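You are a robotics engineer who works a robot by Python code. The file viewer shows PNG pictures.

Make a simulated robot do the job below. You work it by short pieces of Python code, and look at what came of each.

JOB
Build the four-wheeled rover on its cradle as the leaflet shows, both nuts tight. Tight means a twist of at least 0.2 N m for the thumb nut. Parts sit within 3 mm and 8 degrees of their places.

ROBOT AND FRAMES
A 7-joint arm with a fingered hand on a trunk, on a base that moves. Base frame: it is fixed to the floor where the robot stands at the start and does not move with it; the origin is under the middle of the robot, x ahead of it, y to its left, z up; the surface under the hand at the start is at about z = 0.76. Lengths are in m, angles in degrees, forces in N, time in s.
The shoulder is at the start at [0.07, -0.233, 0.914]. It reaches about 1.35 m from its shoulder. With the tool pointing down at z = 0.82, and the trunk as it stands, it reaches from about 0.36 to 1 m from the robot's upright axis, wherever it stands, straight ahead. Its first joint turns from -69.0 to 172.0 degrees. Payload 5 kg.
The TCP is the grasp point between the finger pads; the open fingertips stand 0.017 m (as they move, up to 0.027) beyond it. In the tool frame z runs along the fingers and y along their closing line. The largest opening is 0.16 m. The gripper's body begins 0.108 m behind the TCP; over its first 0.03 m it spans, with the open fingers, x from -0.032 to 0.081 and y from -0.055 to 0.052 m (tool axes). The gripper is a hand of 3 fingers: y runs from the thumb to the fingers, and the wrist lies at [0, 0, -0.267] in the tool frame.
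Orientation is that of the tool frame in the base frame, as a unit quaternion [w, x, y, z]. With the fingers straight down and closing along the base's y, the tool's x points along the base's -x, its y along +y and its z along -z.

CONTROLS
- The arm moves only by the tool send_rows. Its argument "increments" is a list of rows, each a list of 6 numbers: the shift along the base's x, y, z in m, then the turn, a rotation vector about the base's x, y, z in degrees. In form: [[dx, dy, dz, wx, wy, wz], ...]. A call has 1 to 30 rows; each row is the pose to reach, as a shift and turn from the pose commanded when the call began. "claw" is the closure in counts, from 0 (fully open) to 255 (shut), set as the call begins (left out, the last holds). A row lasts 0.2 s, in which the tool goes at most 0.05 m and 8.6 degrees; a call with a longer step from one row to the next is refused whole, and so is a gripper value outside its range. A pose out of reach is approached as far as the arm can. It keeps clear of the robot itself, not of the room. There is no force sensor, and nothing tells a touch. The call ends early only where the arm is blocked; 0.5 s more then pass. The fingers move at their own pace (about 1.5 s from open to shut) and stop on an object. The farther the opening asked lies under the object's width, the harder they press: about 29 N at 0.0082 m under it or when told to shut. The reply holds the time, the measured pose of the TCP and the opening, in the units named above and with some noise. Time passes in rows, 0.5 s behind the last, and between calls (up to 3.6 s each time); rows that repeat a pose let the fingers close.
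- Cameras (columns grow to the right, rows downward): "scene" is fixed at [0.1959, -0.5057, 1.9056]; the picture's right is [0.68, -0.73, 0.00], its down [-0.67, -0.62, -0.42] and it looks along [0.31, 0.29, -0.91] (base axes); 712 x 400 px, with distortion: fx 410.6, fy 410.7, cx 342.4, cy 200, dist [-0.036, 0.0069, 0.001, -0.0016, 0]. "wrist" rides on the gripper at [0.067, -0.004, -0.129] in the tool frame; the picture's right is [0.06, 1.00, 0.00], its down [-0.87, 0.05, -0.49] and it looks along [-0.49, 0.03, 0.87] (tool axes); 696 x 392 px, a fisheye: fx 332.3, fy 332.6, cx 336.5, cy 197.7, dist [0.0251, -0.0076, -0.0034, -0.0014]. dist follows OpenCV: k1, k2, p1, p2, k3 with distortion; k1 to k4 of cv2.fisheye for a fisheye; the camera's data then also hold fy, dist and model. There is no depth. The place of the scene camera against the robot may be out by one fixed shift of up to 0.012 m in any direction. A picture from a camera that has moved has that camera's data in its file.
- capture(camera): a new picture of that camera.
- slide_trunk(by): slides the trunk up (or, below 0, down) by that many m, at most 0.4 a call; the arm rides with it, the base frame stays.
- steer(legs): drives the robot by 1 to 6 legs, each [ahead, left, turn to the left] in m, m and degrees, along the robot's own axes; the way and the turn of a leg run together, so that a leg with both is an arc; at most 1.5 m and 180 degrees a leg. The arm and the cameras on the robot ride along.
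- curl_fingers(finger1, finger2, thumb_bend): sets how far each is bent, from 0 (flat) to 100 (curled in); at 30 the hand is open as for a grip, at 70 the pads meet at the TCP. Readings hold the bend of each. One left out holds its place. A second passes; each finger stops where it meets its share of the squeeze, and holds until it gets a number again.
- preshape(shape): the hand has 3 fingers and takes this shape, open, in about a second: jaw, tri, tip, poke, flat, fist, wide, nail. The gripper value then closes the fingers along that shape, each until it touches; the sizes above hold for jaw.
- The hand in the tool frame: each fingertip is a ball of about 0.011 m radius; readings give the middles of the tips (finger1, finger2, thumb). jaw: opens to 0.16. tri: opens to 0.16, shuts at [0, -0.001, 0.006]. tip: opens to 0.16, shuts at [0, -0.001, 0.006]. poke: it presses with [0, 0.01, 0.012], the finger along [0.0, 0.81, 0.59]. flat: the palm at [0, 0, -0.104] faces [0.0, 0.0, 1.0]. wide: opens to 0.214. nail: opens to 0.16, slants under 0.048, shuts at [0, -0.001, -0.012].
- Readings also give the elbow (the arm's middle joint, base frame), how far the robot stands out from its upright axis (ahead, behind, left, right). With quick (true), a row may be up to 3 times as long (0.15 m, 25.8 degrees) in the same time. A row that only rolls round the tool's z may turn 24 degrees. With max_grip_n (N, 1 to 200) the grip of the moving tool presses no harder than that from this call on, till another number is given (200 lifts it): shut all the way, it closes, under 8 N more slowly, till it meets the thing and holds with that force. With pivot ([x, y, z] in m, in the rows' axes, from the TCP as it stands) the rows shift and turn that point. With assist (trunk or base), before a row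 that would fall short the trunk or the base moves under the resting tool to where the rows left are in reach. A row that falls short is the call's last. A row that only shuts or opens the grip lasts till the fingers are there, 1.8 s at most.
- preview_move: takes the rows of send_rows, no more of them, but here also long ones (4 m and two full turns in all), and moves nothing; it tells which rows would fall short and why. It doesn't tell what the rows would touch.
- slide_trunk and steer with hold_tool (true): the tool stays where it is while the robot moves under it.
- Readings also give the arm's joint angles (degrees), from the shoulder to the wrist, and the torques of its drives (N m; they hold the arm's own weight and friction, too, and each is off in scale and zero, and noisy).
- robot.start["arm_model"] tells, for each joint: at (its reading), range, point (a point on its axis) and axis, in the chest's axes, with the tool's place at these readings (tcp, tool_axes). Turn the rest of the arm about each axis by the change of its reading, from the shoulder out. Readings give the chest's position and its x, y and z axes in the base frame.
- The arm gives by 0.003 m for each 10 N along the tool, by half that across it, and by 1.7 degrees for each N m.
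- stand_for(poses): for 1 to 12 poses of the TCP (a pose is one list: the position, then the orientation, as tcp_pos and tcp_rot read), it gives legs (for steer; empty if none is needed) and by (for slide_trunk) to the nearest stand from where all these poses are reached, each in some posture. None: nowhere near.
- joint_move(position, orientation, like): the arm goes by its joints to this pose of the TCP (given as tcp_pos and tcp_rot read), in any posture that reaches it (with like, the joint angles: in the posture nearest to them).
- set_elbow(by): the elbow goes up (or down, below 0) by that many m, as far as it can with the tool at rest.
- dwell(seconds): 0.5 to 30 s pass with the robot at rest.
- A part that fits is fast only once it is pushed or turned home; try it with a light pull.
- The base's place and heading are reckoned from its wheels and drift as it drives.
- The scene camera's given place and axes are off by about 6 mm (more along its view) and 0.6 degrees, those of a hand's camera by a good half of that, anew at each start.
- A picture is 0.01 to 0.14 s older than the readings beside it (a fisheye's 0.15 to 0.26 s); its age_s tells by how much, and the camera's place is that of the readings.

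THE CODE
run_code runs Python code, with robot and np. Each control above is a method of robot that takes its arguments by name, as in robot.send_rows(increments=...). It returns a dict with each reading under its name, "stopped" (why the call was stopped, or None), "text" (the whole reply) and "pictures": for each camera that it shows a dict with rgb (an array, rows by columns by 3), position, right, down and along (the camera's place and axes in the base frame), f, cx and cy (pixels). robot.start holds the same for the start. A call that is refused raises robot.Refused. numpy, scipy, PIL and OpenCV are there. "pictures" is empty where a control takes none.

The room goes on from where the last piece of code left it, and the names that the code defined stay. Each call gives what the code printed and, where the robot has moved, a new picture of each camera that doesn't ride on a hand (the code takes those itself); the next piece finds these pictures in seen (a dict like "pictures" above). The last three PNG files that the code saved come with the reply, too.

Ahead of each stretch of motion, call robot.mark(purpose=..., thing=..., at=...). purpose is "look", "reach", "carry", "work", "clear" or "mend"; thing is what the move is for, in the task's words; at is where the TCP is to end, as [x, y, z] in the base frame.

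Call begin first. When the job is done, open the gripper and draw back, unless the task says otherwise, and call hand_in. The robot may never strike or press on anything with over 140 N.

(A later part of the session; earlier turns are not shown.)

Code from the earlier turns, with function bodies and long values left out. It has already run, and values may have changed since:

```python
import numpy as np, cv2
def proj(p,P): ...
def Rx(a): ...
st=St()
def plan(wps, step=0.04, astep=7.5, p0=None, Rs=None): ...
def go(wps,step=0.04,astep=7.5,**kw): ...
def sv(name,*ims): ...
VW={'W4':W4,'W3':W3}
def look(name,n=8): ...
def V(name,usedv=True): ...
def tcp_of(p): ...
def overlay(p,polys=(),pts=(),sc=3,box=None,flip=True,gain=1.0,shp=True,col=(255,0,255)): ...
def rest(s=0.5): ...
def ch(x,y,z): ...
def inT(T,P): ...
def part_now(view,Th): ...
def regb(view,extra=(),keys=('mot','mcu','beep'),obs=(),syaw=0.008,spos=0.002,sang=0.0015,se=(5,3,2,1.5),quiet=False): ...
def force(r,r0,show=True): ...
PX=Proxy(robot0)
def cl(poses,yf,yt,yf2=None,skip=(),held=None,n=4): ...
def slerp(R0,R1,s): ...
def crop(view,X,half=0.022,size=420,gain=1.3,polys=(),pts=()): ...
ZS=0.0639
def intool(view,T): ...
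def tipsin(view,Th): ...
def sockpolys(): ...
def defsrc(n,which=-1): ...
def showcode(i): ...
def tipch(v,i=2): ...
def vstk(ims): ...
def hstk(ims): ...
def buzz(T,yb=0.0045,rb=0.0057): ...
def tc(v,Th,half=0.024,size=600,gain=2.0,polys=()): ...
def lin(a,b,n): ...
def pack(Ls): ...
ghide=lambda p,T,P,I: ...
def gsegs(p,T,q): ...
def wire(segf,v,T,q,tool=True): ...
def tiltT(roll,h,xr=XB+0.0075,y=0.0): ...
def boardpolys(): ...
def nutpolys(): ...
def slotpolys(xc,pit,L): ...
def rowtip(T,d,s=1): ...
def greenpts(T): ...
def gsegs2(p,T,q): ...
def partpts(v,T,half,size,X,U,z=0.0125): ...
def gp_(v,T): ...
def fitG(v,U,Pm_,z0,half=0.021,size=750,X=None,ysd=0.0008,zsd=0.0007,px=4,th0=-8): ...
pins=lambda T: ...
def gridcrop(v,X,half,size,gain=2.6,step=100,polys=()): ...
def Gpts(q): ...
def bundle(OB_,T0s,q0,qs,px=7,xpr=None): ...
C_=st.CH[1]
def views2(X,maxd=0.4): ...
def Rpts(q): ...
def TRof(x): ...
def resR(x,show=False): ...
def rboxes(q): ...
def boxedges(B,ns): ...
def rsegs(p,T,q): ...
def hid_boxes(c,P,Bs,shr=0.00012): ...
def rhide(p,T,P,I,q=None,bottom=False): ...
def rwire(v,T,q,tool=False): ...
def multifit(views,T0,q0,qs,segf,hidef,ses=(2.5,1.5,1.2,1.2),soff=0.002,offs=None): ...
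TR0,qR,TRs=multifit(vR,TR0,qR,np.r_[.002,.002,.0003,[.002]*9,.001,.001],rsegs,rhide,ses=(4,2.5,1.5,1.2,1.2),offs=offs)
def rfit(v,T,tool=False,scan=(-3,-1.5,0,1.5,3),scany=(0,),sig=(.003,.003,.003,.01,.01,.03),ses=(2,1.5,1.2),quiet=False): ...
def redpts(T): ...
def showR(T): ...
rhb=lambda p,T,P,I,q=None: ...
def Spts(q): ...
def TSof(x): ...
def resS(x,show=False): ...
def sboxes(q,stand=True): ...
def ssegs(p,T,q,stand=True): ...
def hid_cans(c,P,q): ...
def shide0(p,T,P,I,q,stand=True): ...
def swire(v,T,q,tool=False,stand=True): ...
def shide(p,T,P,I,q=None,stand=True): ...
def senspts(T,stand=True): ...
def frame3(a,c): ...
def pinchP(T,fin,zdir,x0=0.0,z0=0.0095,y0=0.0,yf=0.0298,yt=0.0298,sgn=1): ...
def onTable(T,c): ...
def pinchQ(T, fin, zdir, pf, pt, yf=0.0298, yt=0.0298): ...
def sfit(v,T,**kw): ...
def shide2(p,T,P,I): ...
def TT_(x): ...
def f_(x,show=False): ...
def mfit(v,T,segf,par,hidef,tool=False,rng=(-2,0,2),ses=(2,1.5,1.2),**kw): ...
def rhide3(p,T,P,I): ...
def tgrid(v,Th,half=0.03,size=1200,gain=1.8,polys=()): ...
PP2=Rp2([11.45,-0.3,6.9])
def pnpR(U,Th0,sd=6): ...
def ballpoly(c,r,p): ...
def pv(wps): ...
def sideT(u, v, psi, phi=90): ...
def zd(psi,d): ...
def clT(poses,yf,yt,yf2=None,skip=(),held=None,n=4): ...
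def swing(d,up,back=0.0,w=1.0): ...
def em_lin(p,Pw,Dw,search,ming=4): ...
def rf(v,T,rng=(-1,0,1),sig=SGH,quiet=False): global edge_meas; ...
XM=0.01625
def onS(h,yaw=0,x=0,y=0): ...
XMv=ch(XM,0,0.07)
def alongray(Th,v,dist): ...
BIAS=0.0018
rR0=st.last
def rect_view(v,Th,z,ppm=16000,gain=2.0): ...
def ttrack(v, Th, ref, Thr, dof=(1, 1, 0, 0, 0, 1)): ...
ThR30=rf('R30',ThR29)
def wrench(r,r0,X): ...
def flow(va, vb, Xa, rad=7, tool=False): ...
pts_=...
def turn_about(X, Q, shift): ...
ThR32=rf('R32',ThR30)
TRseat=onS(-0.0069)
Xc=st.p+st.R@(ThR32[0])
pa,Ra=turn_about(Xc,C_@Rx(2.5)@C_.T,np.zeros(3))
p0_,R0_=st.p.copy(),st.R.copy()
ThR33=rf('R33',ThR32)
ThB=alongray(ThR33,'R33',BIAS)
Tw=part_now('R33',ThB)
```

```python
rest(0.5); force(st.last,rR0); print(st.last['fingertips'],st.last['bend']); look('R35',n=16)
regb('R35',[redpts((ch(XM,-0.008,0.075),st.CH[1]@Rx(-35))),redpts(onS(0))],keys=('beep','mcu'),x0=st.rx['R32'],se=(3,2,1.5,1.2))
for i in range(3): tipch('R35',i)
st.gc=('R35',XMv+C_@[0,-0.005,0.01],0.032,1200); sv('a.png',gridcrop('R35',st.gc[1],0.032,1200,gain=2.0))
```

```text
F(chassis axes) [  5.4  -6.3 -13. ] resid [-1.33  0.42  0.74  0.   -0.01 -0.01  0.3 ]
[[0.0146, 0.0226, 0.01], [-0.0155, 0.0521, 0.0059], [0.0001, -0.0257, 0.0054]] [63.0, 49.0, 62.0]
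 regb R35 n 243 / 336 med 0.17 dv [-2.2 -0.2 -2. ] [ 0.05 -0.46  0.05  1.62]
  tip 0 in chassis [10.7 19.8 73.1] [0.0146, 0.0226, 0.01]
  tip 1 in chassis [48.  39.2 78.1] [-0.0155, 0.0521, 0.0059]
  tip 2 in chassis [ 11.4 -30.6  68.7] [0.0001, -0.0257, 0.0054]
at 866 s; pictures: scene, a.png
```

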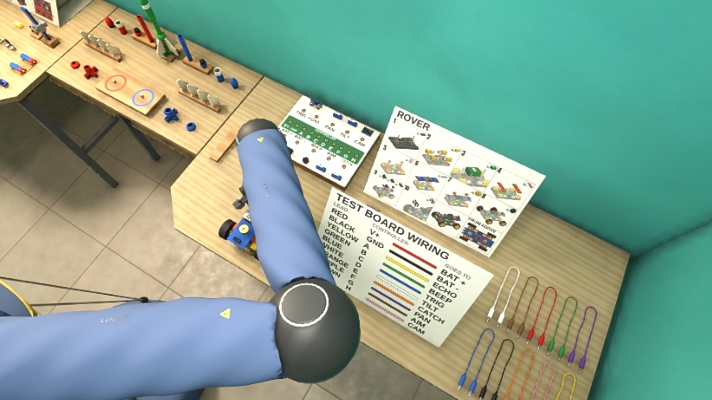

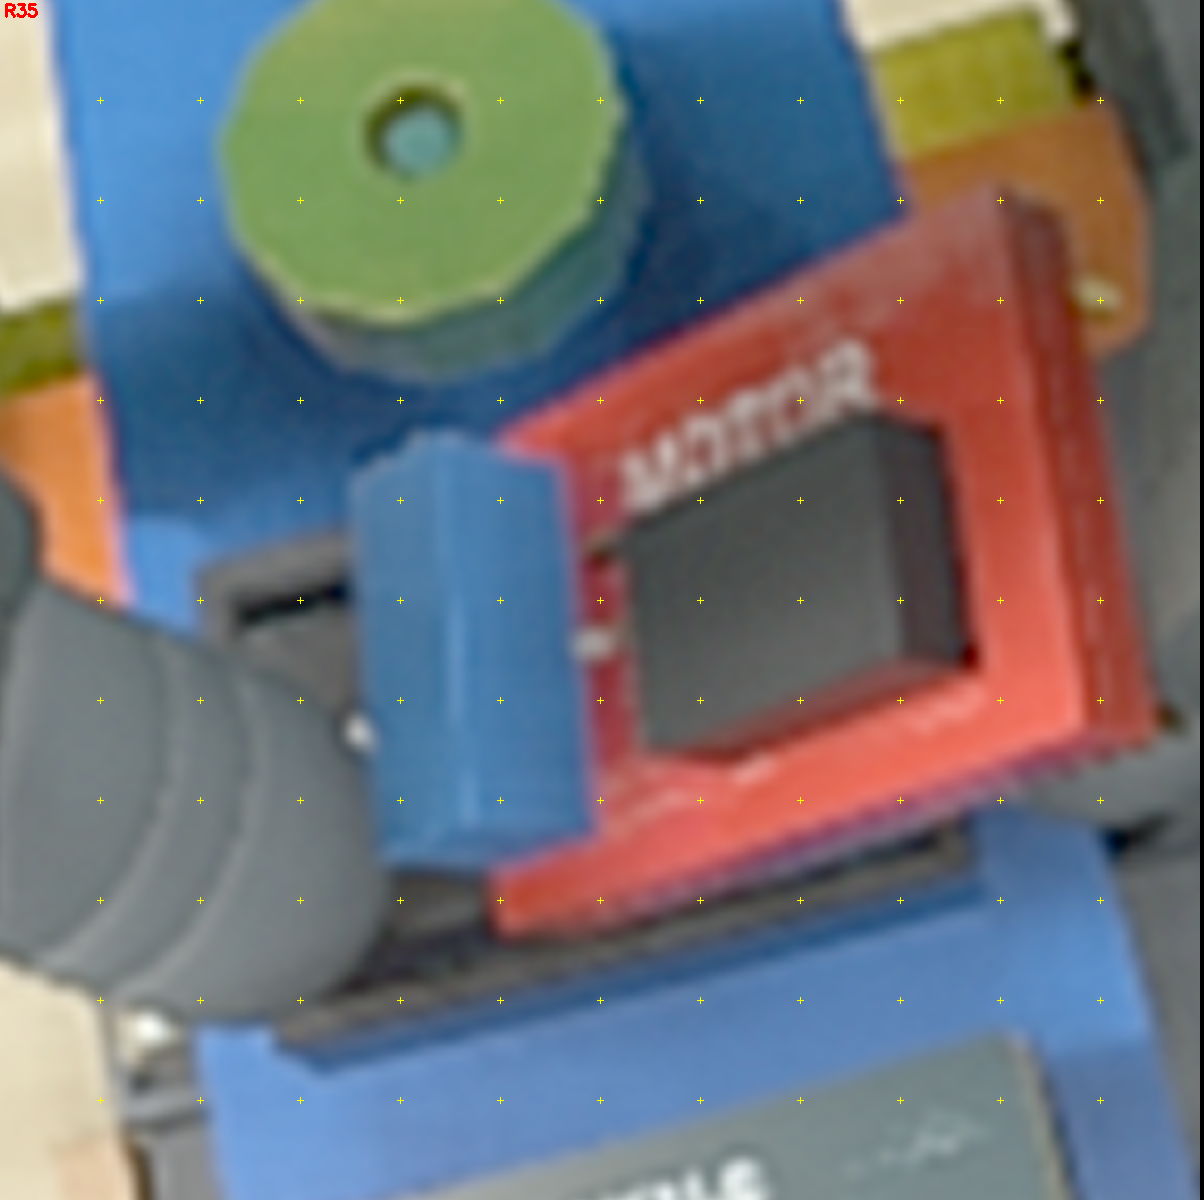

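```python
t35,R35=tcp_of(V('R35')); Tg_=(ch(XM,-0.012,0.072),st.CH[1]@Rx(-35))
Th_=pnpR(dict(spm=(997,183),bpm=(1062,215),smm=(1083,725),bmm=(1158,738),smp=(492,878),tpp=(350,480),tpm=(440,428),tmm=(468,828),tmp=(388,860),hpm=(872,412),hmm=(905,655),hpp=(622,525),hmp=(645,755)),(R35.T@(Tg_[0]-t35),R35.T@Tg_[1]))
Tw=part_now('R35',Th_); tipsin('R35',Th_)
def showC(T):
    K={k:PP2[k] for k in('p1','p3','p2','p4','bpp','bmp','bpm','bmm','tpp')}; K['com']=np.array([0,.0016,.0107])
    print({k:np.round(C_.T@(inT(T,v[None])[0]-st.CH[0])*1000,1).tolist() for k,v in K.items()})
showC(Tw)
look('R36',n=8); st.dv['R36']=st.dv['R35']; st.rx['R36']=st.rx['R35']
sv('a.png',hstk([crop(v,st.gc[1],0.032,750,gain=2.0,polys=rwire('R35',Tw,qR)+sockpolys()) for v in('R35','R36')]))
```

```text
[[-3, 6], [-7, -5], [4, 5], [-9, -1], [7, 34], [-2, -11], [-2, -3], [10, -12], [-5, -12], [-1, 0], [4, 7], [-1, -6], [4, -3]] [ 0.5  0.2  0.8 11.  12.3  8.1]
 part in chassis (array([ 15.9, -19.3,  70. ]), array([-36.26,  -4.92,  -6.58]))
  tips in part [[-9.3, 28.6, 25.8], [25.8, 46.3, 41.3], [-3.2, -8.9, -7.8]]
{'p1': [29.7, -6.6, 60.3], 'p3': [7.1, -4.0, 58.3], 'p2': [24.6, -34.9, 81.2], 'p4': [2.0, -32.3, 79.3], 'bpp': [32.7, -0.1, 64.4], 'bmp': [5.0, 3.1, 62.0], 'bpm': [26.7, -33.5, 89.1], 'bmm': [-1.0, -30.3, 86.7], 'tpp': [29.6, 7.9, 76.0], 'com': [16.1, -11.7, 77.7]}
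at 870 s; pictures: a.png
```

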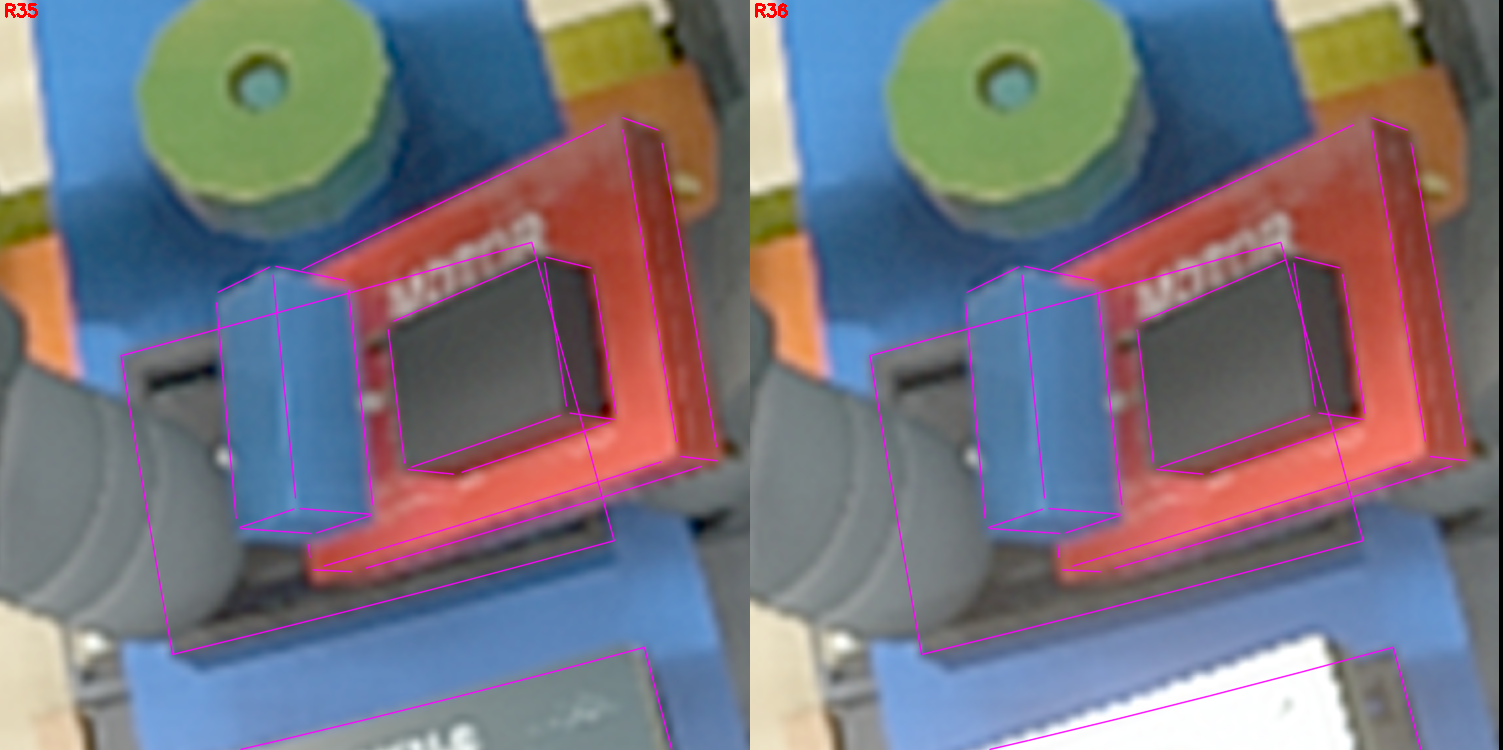

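```python
PX.mark(purpose='mend',thing='red motor driver module, slid back along its slots',at=(t35+C_@[0.005,0.018,0.008]).tolist())
go([(st.p+C_@[-0.0006,0.0008,0.0034],None,0.0018)],quiet=True); force(st.last,rR0)
r=PX.curl_fingers(finger1=53,thumb_bend=62); st.last=r; print(r['fingertips'],r['bend']); rest(0.5); force(st.last,rR0); look('R37',n=10)
regb('R37',[redpts(Tw),redpts(onS(0))],keys=('beep','mcu'),x0=st.rx['R35'],se=(3,2,1.5,1.2))
for i in range(3): tipch('R37',i)
sv('a.png',hstk([crop(v,st.gc[1],0.035,750,gain=2.0,polys=rwire('R35',Tw,qR)+sockpolys()) for v in('R35','R37')]))
```

```text
F(chassis axes) [ 5.4 -7.3 -8.4] resid [-1.33  0.11  0.75 -0.1  -0.03  0.    0.11]
[[0.0149, 0.0436, 0.0064], [-0.0155, 0.0521, 0.0059], [0.0001, -0.0285, 0.0056]] [53.0, 49.0, 62.0]
  F(chassis axes) [-0.   1.4 -2. ] resid [-1.05  0.59  0.57  0.07  0.   -0.01  0.03]
 regb R37 n 252 / 350 med 0.15 dv [-2.6 -1.1 -1.9] [ 0.04 -0.46  0.04  1.41]
  tip 0 in chassis [17.8 36.8 77.2] [0.0149, 0.0436, 0.0064]
  tip 1 in chassis [49.4 36.3 75.8] [-0.0155, 0.0521, 0.0059]
  tip 2 in chassis [ 11.  -35.7  66.6] [0.0001, -0.0285, 0.0056]
at 872 s; pictures: scene, a.png
```

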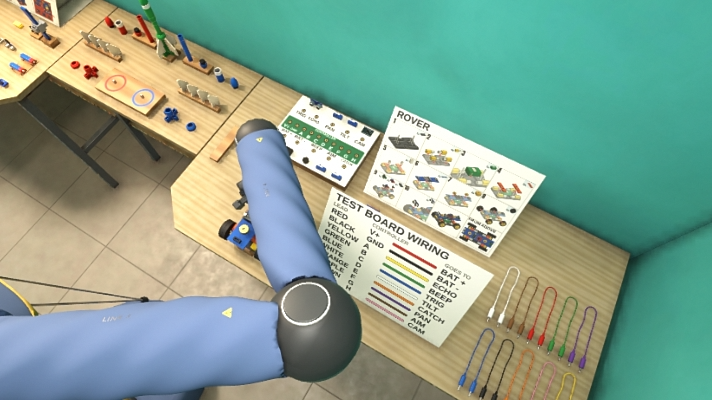

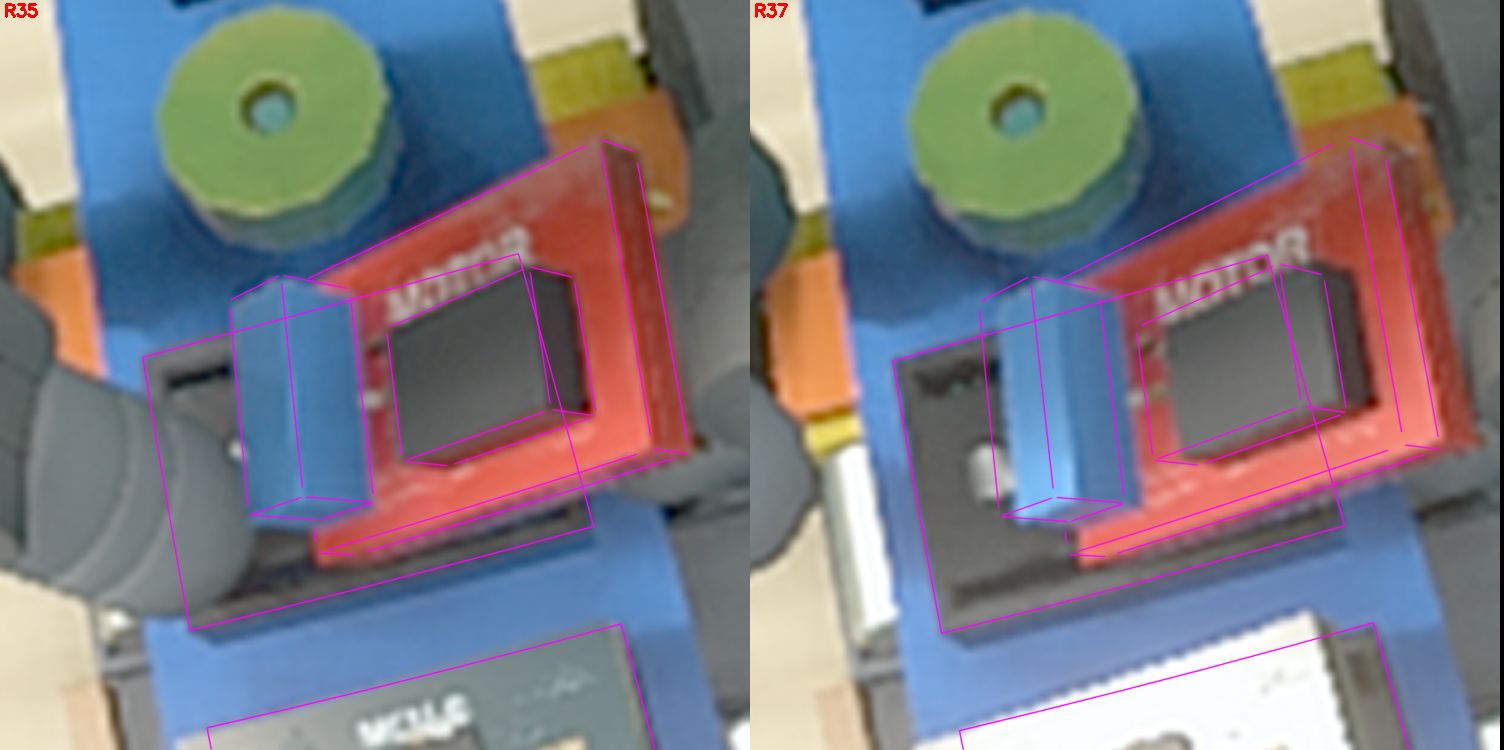

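```python
p0_=st.p.copy()
go([(p0_+C_@[0.0005,0.0025,0.003],None,0.0015),(p0_+C_@[0.002,0.0065,0.0085],None,0.0015)],quiet=True); force(st.last,rR0); look('R38',n=10)
regb('R38',[redpts(Tw),redpts(onS(0))],keys=('beep','mcu'),x0=st.rx['R37'],se=(3,2,1.5,1.2)); tipch('R38',2)
sv('a.png',hstk([crop(v,st.gc[1],0.035,750,gain=2.0,polys=sockpolys()) for v in('R37','R38')]))
```

```text
F(chassis axes) [-0.   0.7 -0.9] resid [-1.19  0.39  0.69  0.15 -0.01 -0.04  0.02]
 regb R38 n 269 / 371 med 0.17 dv [-2.2 -1.6 -1.7] [ 0.03 -0.47  0.04  1.47]
  tip 2 in chassis [ 12.6 -28.9  75.1] [0.0001, -0.0285, 0.0056]
at 874 s; pictures: scene, a.png
```

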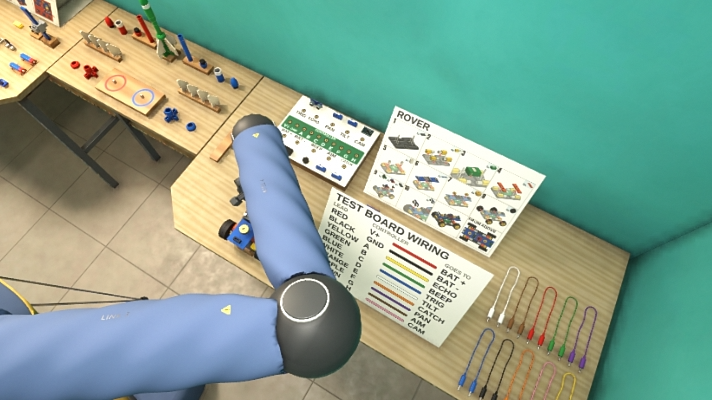

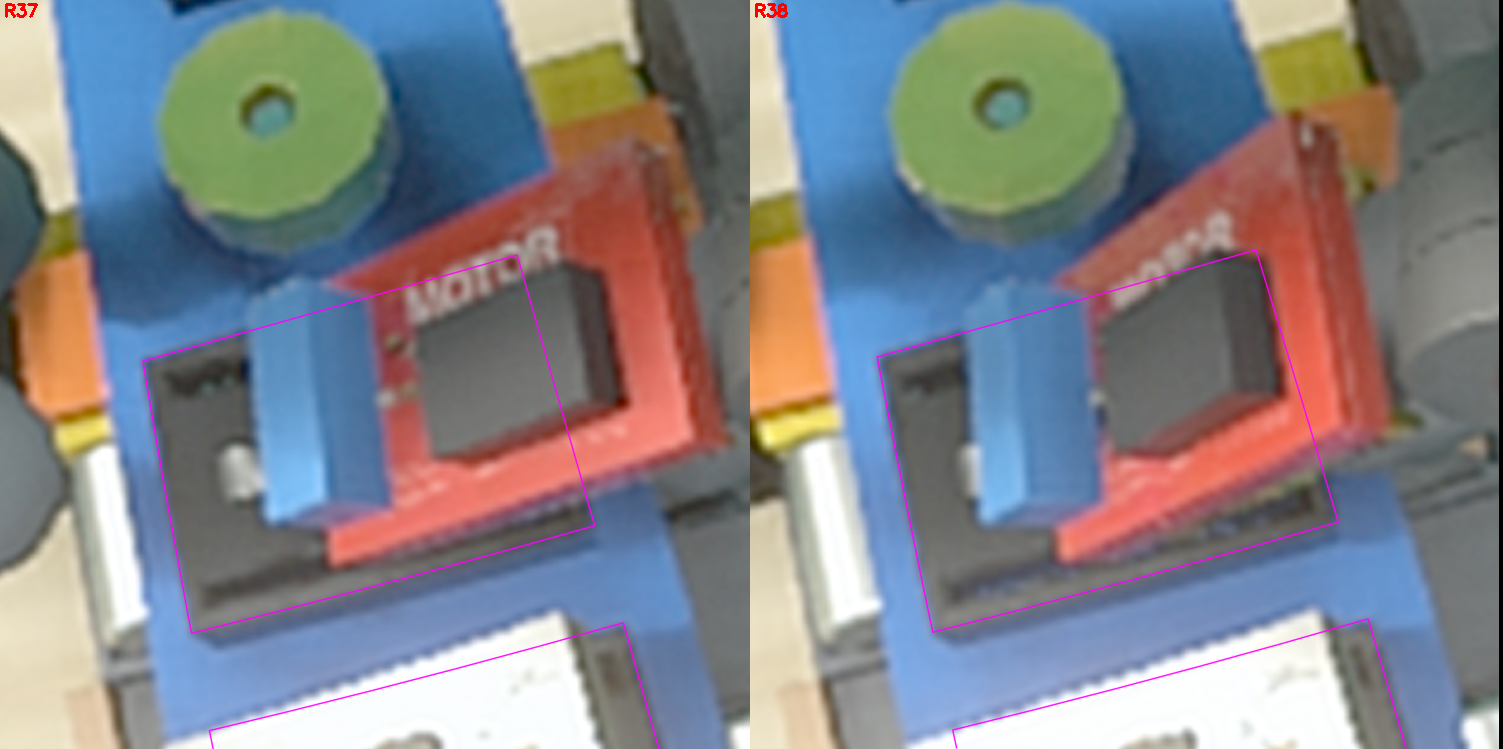

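```python
p0_=st.p.copy()
go([(p0_+C_@[0.0008,0.0025,0.0012],None,0.0015),(p0_+C_@[0.002,0.007,0.0015],None,0.0015)],quiet=True); force(st.last,rR0); look('R39',n=10)
regb('R39',[redpts((ch(XM,-0.011,0.073),st.CH[1]@Rx(-45))),redpts(onS(0))],keys=('beep','mcu'),x0=st.rx['R38'],se=(3,2,1.5,1.2)); tipch('R39',2)
sv('a.png',hstk([crop(v,st.gc[1],0.035,750,gain=2.0,polys=sockpolys()) for v in('R38','R39')]))
```

```text
F(chassis axes) [-0.2  1.3 -0.8] resid [-0.98  0.42  0.53 -0.04 -0.    0.   -0.03]
 regb R39 n 280 / 368 med 0.21 dv [-2.6 -0.2 -2.1] [ 0.03 -0.47  0.04  1.54]
  tip 2 in chassis [ 15.  -20.7  77. ] [0.0001, -0.0285, 0.0056]
at 876 s; pictures: scene, a.png
```

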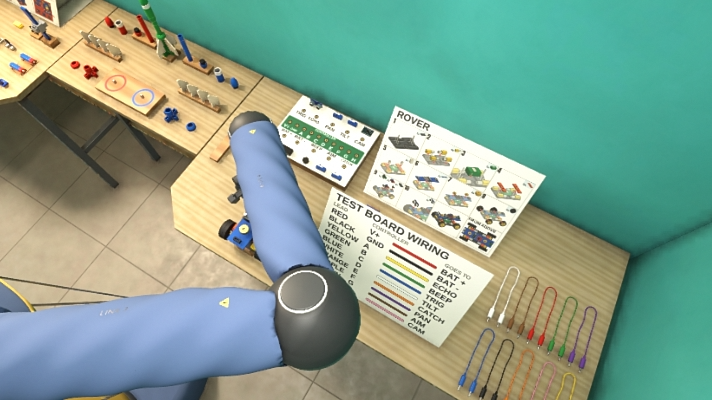

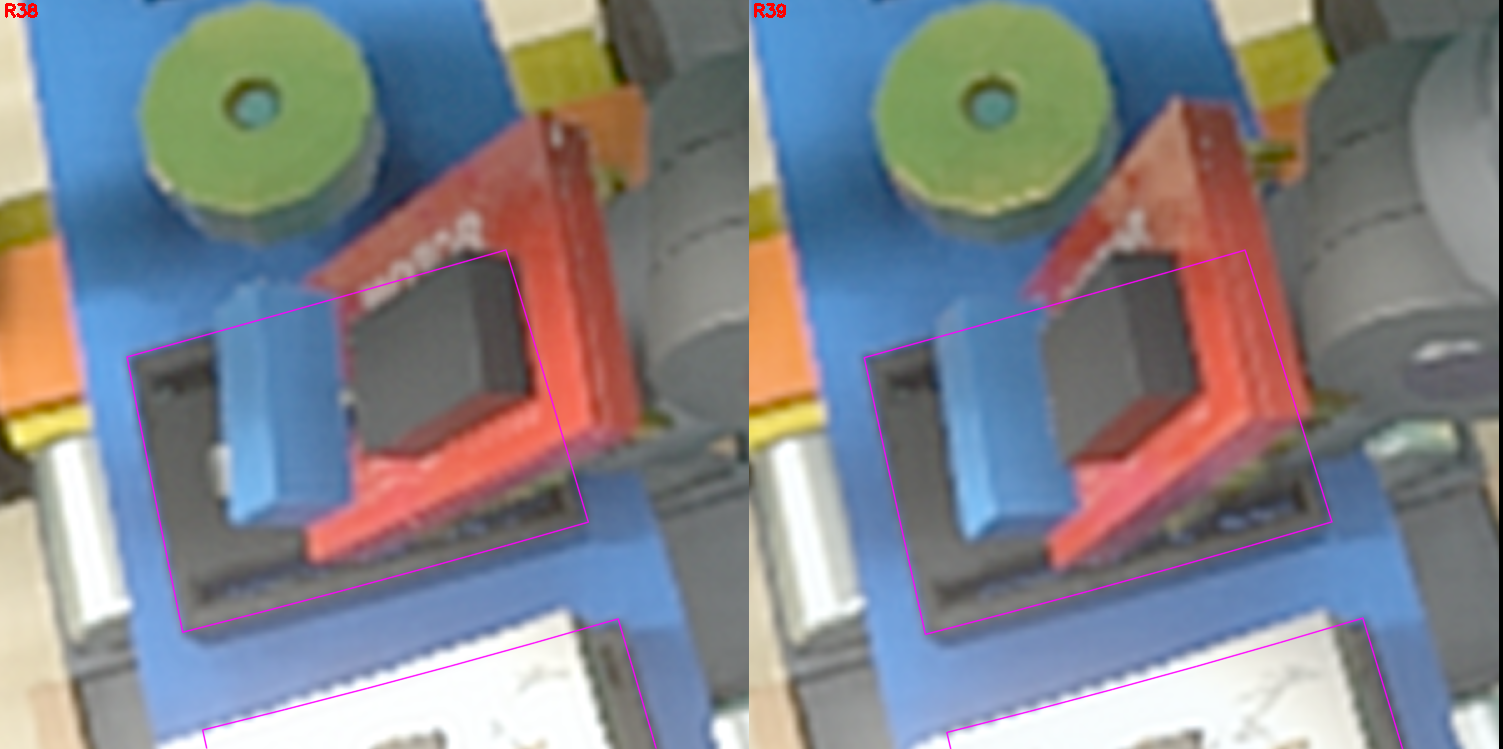

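```python
st.gc=('R39',XMv+C_@[0,-0.005,0.01],0.028,1200); sv('a.png',gridcrop('R39',st.gc[1],0.028,1200,gain=2.0))
```

```text
at 876 s; pictures: a.png
```

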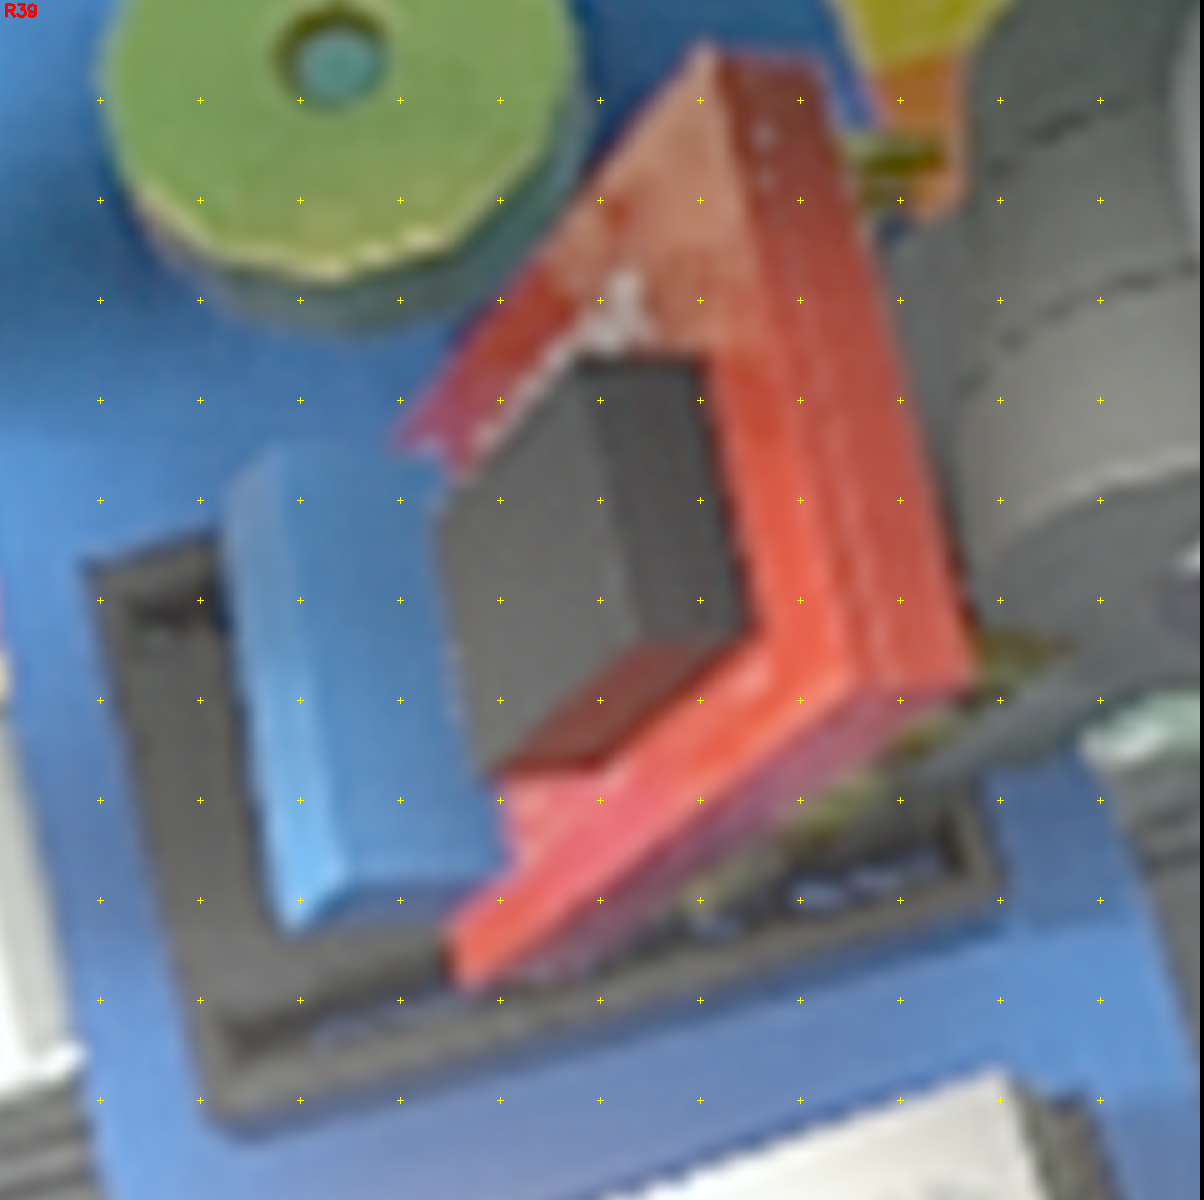

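```python
t39,R39=tcp_of(V('R39')); Tg_=(ch(XM,-0.015,0.076),st.CH[1]@Rx(-55))
PP2['hmb']=np.array([-9.75,-15.75,12])/1000; PP2['hpb']=np.array([2.8,-15.75,12])/1000
Th_=pnpR(dict(spm=(706,42),bpm=(818,65),smm=(858,680),bmm=(975,682),smp=(462,988),tpp=(222,495),tpm=(278,445),tmm=(345,880),tmp=(288,935),hpm=(575,355),hmm=(642,645),hmb=(760,640),hpb=(706,355),hmp=(480,778),p4=(1075,650),p2=(942,158)),(R39.T@(Tg_[0]-t39),R39.T@Tg_[1]))
Tw=part_now('R39',Th_); tipsin('R39',Th_); showC(Tw)
yb=np.mean([(C_.T@(inT(Tw,PP2[k][None])[0]-st.CH[0]))[1] for k in('bpp','bmp')])*1000; print('pivot y',yb)
for tilt in (45,35,30,27,24,21,18,15):
    c,s_=np.cos(np.radians(tilt)),np.sin(np.radians(tilt)); f=lambda y,z:np.round([yb+(y-21)*c+(z-6.9)*s_,63.9-(y-21)*s_+(z-6.9)*c],1)
    a,b=f(18.3,-0.2),f(-18.3,-0.2); yc=a[0]+(b[0]-a[0])*(63.9-a[1])/(b[1]-a[1])
    print(tilt,'pin line crosses top at y',round(yc,1),'com',f(1.6,10.7),'end lower edge',f(-21,6.9),'upper',f(-21,12),'pin tips',a,b)
```

```text
[[5, 10], [0, -8], [-4, 11], [-7, 3], [2, -5], [2, 13], [-5, -1], [-3, 3], [0, -5], [5, -3], [-4, -3], [13, -4], [6, -4], [-3, 6], [-9, -5], [1, -7]] [0.3 0.1 0.6 5.6 6.4 5.6]
 part in chassis (array([ 15.5, -15.1,  80.4]), array([-61.77,  -0.94,  -4.57]))
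  tips in part [[1.0, 25.4, 62.6], [32.4, 28.1, 63.5], [-0.1, 0.4, -6.6]]
{'p1': [27.9, -7.9, 64.8], 'p3': [5.0, -6.1, 64.4], 'p2': [26.0, -24.7, 96.1], 'p4': [3.2, -22.8, 95.8], 'bpp': [31.0, -0.3, 65.4], 'bmp': [3.1, 1.9, 65.0], 'bpm': [28.8, -20.0, 102.4], 'bmm': [0.9, -17.8, 102.0], 'tpp': [28.9, 11.9, 72.9], 'com': [16.3, -5.0, 84.1]}
pivot y 0.8233951019545721
45 pin line crosses top at y -9.2 com [-10.2  80.3] end lower edge [-28.9  93.6] upper [-25.3  97.2] pin tips [-6.1 60.8] [-32.   86.7]
35 pin line crosses top at y -11.6 com [-12.9  78.1] end lower edge [-33.6  88. ] upper [-30.7  92.2] pin tips [-5.5 59.6] [-35.4  80.6]
30 pin line crosses top at y -13.4 com [-14.1  76.9] end lower edge [-35.5  84.9] upper [-33.   89.3] pin tips [-5.1 59.1] [-36.8  77.4]
27 pin line crosses top at y -14.8 com [-14.7  76.1] end lower edge [-36.6  83. ] upper [-34.3  87.5] pin tips [-4.8 58.8] [-37.4  75.4]
24 pin line crosses top at y -16.6 com [-15.4  75.3] end lower edge [-37.5  81. ] upper [-35.5  85.6] pin tips [-4.5 58.5] [-38.   73.4]
21 pin line crosses top at y -19.0 com [-15.9  74.4] end lower edge [-38.4  79. ] upper [-36.6  83.7] pin tips [-4.2 58.2] [-38.4  71.4]
18 pin line crosses top at y -22.1 com [-16.5  73.5] end lower edge [-39.1  76.9] upper [-37.5  81.7] pin tips [-3.9 58. ] [-38.7  69.3]
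15 pin line crosses top at y -26.7 com [-16.9  72.6] end lower edge [-39.7  74.8] upper [-38.4  79.7] pin tips [-3.6 57.7] [-39.   67.2]
at 876 s; pictures: none, as the robot has not moved
```

```python
r=PX.curl_fingers(finger1=44,finger2=40); st.last=r; print(r['fingertips'],r['bend'])
th39=np.array([15.0,-20.7,77.0]); pc39=st.p.copy()
def thumbto(x,y,z): return pc39+C_@(np.array([x,y,z])-th39)/1000
wps=[(thumbto(15.3,-28,76),None,0.002),(thumbto(15.6,-37,70.5),None,0.002),(thumbto(16,-42,70),None,0.0015)]
tips_=r['fingertips']; c_=cl(plan([(w_[0]+t39-pc39,None,0.002) for w_ in wps],p0=t39,Rs=R39),tips_[0][1],0.0285,yf2=tips_[1][1],n=4,skip=('red',)); print(c_)
PX.mark(purpose='mend',thing='red motor driver module, let down onto its socket',at=wps[-1][0].tolist())
go(wps,quiet=True); force(st.last,rR0); look('R40',n=10)
regb('R40',[redpts((ch(XM,-0.02,0.067),st.CH[1]@Rx(-26))),redpts(onS(0))],keys=('beep','mcu'),x0=st.rx['R38'],se=(3,2,1.5,1.2)); tipch('R40',2)
def leanT(tilt,yb,x=0.0):
    R_=st.CH[1]@Rx(-tilt); return (ch(XM+x,yb/1000,ZS)-R_@[0,0.021,0.0069],R_)
sv('a.png',hstk([crop('R40',XMv+C_@[0,-0.014,0.005],0.035,750,gain=2.0,polys=pp) for pp in((),sockpolys()+rwire('R40',leanT(21.3,0.8),qR))]))
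```

```text
[[0.0154, 0.0617, 0.0062], [-0.0156, 0.0712, 0.0055], [0.0001, -0.0285, 0.0056]] [44.0, 40.0, 62.0]
[('sock', 1.7, 'thtip'), ('pcb', 6.4, 'thtip'), ('nano', 15.7, 'thtip'), ('nutF', 22.2, 'thtip')]
  F(chassis axes) [-0.1  1.2 -0.9] resid [-1.09  0.18  0.65  0.1  -0.02 -0.03  0.01]
 regb R40 n 149 / 330 med 0.31 dv [-2.8 -0.8  0. ] [ 0.03 -0.48  0.06  2.02]
  tip 2 in chassis [ 15.6 -43.1  71.1] [0.0001, -0.0285, 0.0056]
at 880 s; pictures: scene, a.png
```

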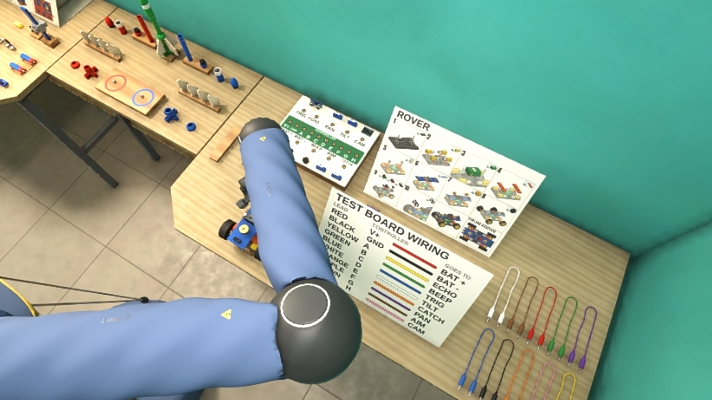

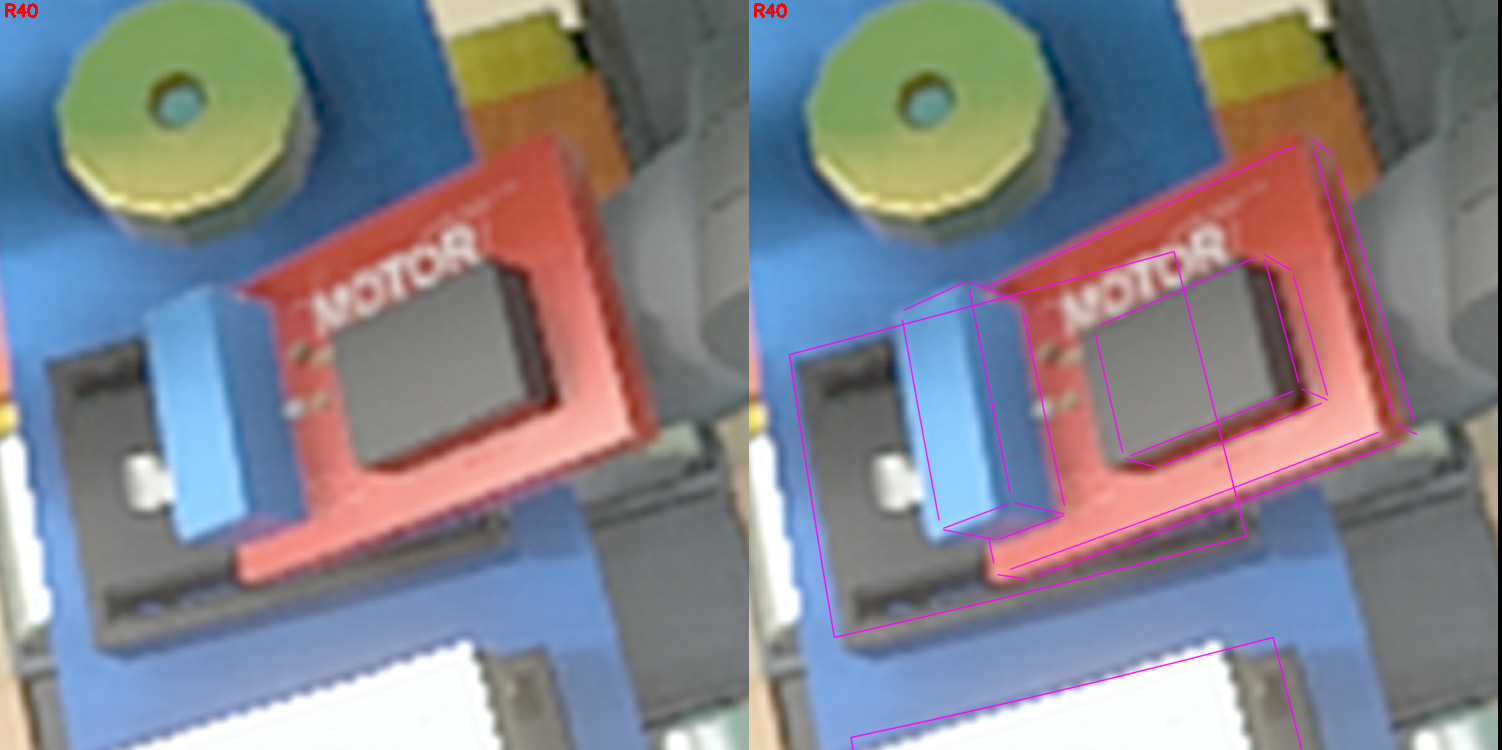

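```python
go([(thumbto(16.2,-47,70),None,0.001),(thumbto(16.2,-51,70.5),None,0.0014)],quiet=True); look('R41',n=10)
def regR(v,T,x0):
    regb(v,[redpts(T),redpts(onS(0))],keys=('beep','mcu'),x0=x0,se=(5,3,2,1.5,1.2))
regR('R40',leanT(24,0.8),st.rx['R38']); regR('R41',leanT(21,0.8),st.rx['R38']); tipch('R41',2)
XL=XMv+C_@[0,-0.014,0.005]
sv('a.png',hstk([crop(v,XL,0.035,750,gain=2.0,polys=sockpolys()+rwire(v,leanT(21.3,0.8),qR)) for v in('R40','R41')]))
```

```text
regb R40 n 205 / 332 med 0.13 dv [-3.   0.6 -1.4] [ 0.04 -0.46  0.03  1.27]
 regb R41 n 98 / 323 med 0.15 dv [-4.2 -1.9  1.2] [ 0.03 -0.48  0.03  1.31]
  tip 2 in chassis [ 14.8 -54.4  73. ] [0.0001, -0.0285, 0.0056]
at 882 s; pictures: scene, a.png
```

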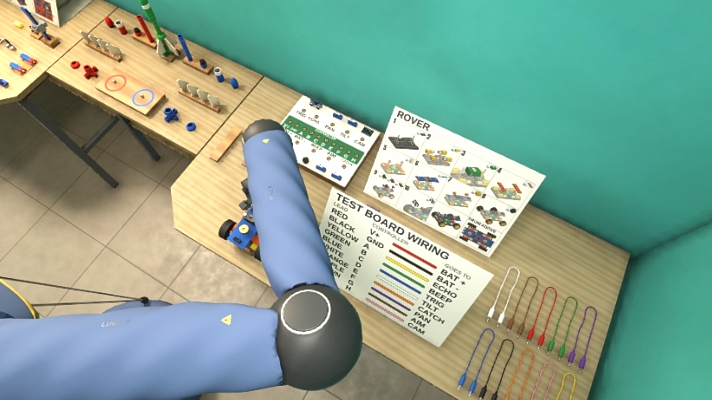

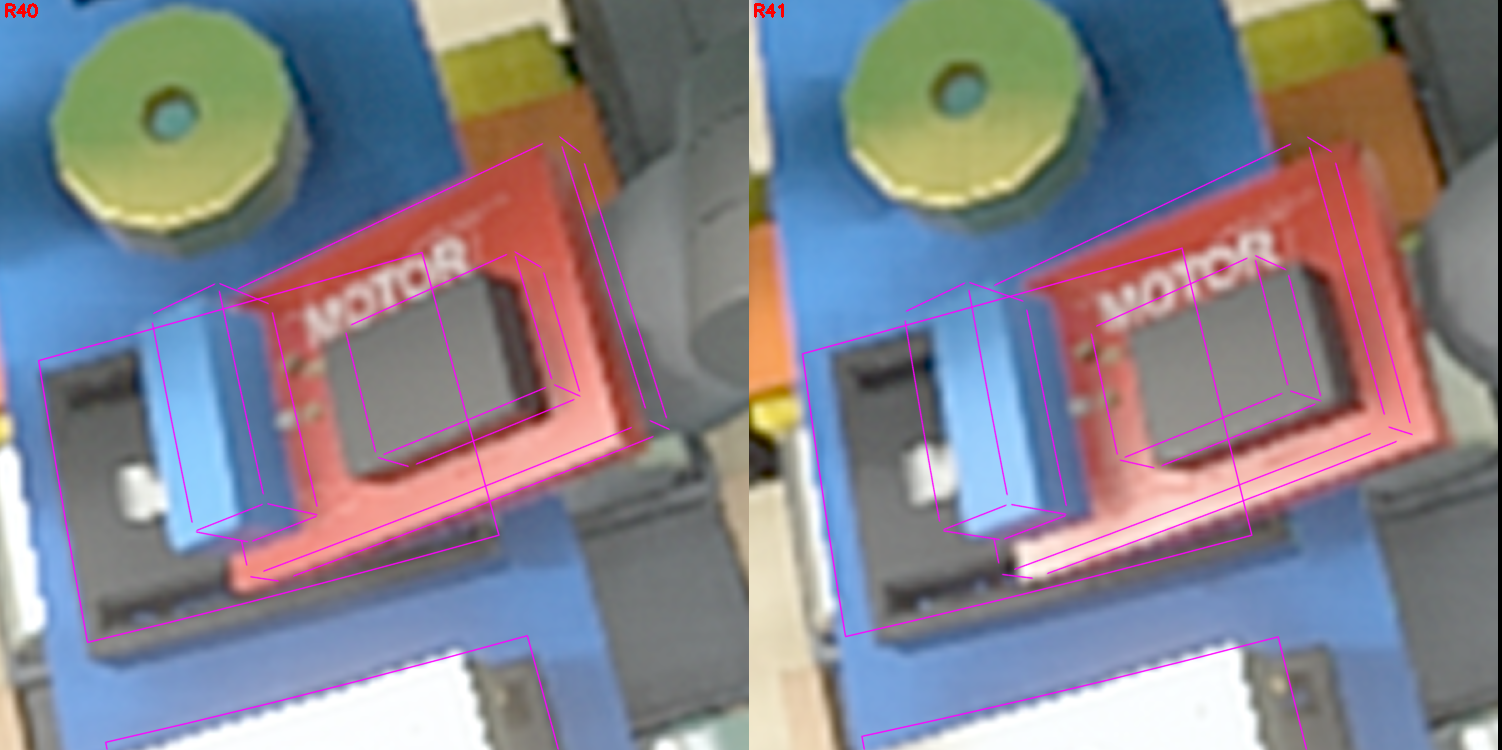

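```python
def regM(v,extra,x0,keys=('beep','mcu'),rng=(-2.5,0,2.5)):
    best=None
    for a in rng:
        for b in rng:
            x=np.array(x0,float).copy(); x[:3]=C_@np.array([-0.0015+a/1000,b/1000,-0.0015])
            try: regb(v,extra,keys=keys,x0=x,se=(3,2,1.5,1.2),quiet=True)
            except Exception: continue
            if best is None or len(st.regpts)>best[0]: best=(len(st.regpts),st.rx[v].copy())
    regb(v,extra,keys=keys,x0=best[1],se=(1.5,1.2))
look('R41',n=12)
for v in('R40','R41'): regM(v,[redpts(leanT(21,0.8)),redpts(onS(0))],st.rx['R38'])
tipch('R41',2)
def rfw(v,T,rng=(-1,0,1),sig=(.002,.002,.001,.06,.02,.03)):
    Th=rf(v,intool(v,T),rng=rng,sig=sig,quiet=True); return part_now(v,Th)
Tw=rfw('R41',leanT(20,1.5)); showC(Tw)
sv('a.png',hstk([crop('R41',XL,0.035,750,gain=2.0,polys=pp) for pp in((),sockpolys()+rwire('R41',Tw,qR))]))
```

```text
regb R40 n 245 / 337 med 0.18 dv [-1.3  0.6 -1.8] [ 0.04 -0.48  0.03  1.29]
 regb R41 n 222 / 323 med 0.19 dv [-2.4  2.  -1.3] [ 0.03 -0.5   0.03  1.32]
  tip 2 in chassis [ 16.7 -50.4  70.5] [0.0001, -0.0285, 0.0056]
  in tool [ 8.3 -1.2 16.2] yaw -17.1 up [10.9 25.9]
 part in chassis (array([ 15.8, -20.4,  65.5]), array([-19.91,  -0.02,  -0.7 ]))
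{'p1': [27.4, -3.9, 59.2], 'p3': [4.5, -3.7, 59.2], 'p2': [27.0, -37.4, 71.3], 'p4': [4.1, -37.1, 71.3], 'bpp': [30.1, 1.5, 64.9], 'bmp': [2.1, 1.8, 64.9], 'bpm': [29.6, -38.0, 79.2], 'bmm': [1.6, -37.7, 79.2], 'tpp': [27.1, 5.4, 78.5], 'com': [15.9, -15.3, 75.1]}
at 882 s; pictures: a.png
```

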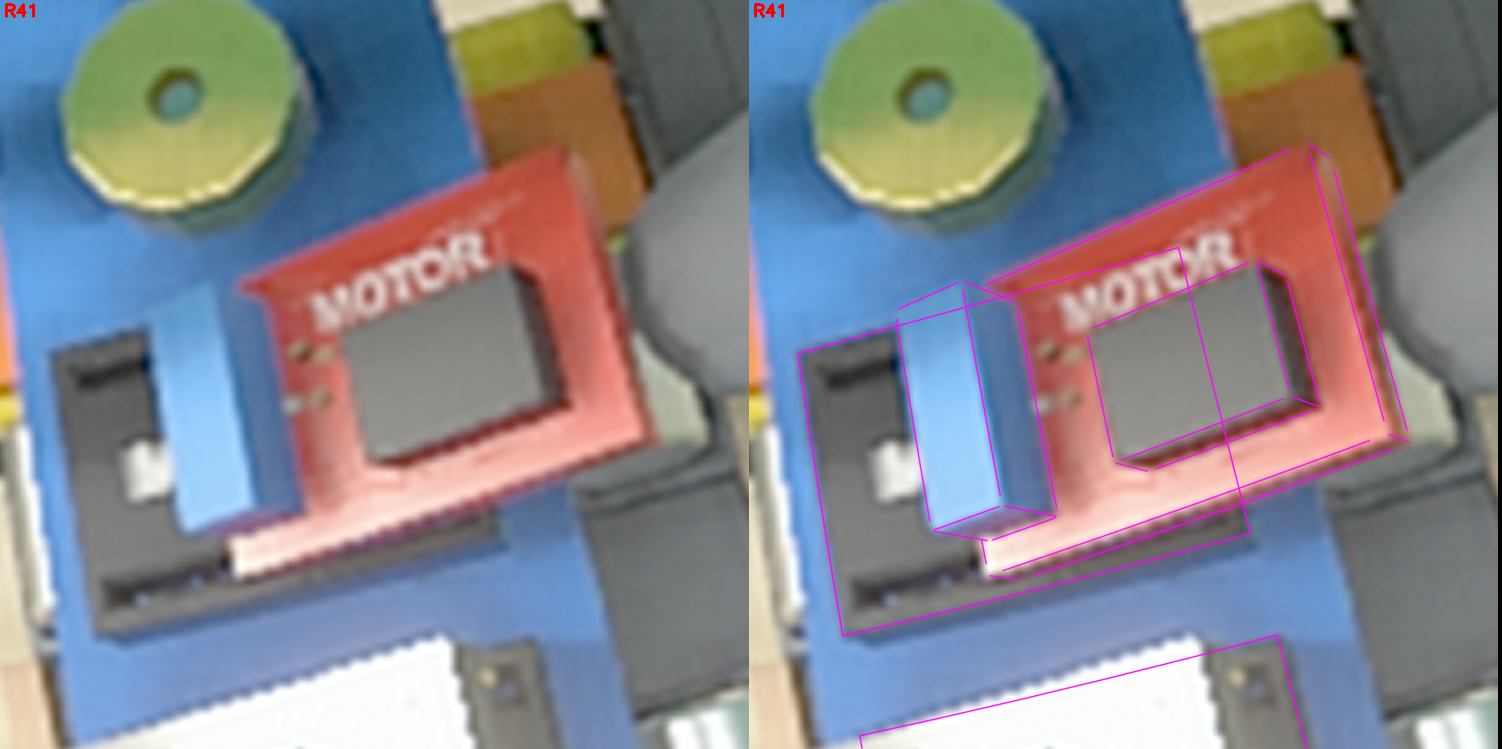

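```python
th39=tipch('R41',2).copy(); pc39=st.p.copy()
PX.mark(purpose='mend',thing='red motor driver module, slid back along its slots',at=thumbto(16.2,-30,77.5).tolist())
go([(thumbto(16.3,-52,74.5),None,0.004),(thumbto(16.2,-52,82),None,0.004),(thumbto(16.2,-49.5,82),None,0.0025),(thumbto(16.2,-40,79.3),None,0.0016)],quiet=True); rest(); force(st.last,rR0); look('R42',n=12)
regM('R42',[redpts(leanT(15,10)),redpts(onS(0))],st.rx['R41']); tipch('R42',2)
Tw=rfw('R42',leanT(14.5,10),rng=(-2,0,2)); showC(Tw)
sv('a.png',hstk([crop('R42',XL,0.035,750,gain=2.0,polys=pp) for pp in((),sockpolys()+rwire('R42',Tw,qR))]))
```

```text
tip 2 in chassis [ 16.7 -50.4  70.5] [0.0001, -0.0285, 0.0056]
  F(chassis axes) [ 0.2  1.3 -1.9] resid [-1.52  0.32  0.81 -0.22 -0.02  0.03  0.04]
 regb R42 n 256 / 350 med 0.17 dv [-2.4  0.  -1.6] [ 0.04 -0.52  0.04  1.42]
  tip 2 in chassis [ 16.2 -41.8  79.1] [0.0001, -0.0285, 0.0056]
  in tool [ 6.7 -2.6 26.7] yaw -17.0 up [ 9.6 21.2]
 part in chassis (array([ 16.2, -11.8,  62.9]), array([-1.432e+01, -1.000e-02,  1.800e-01]))
{'p1': [27.6, 5.4, 58.2], 'p3': [4.7, 5.3, 58.2], 'p2': [27.7, -29.1, 67.0], 'p4': [4.8, -29.2, 67.0], 'bpp': [30.1, 10.2, 64.4], 'bmp': [2.1, 10.2, 64.4], 'bpm': [30.2, -30.4, 74.8], 'bmm': [2.2, -30.5, 74.8], 'tpp': [27.1, 12.8, 78.3], 'com': [16.1, -7.7, 72.9]}
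at 886 s; pictures: scene, a.png
```

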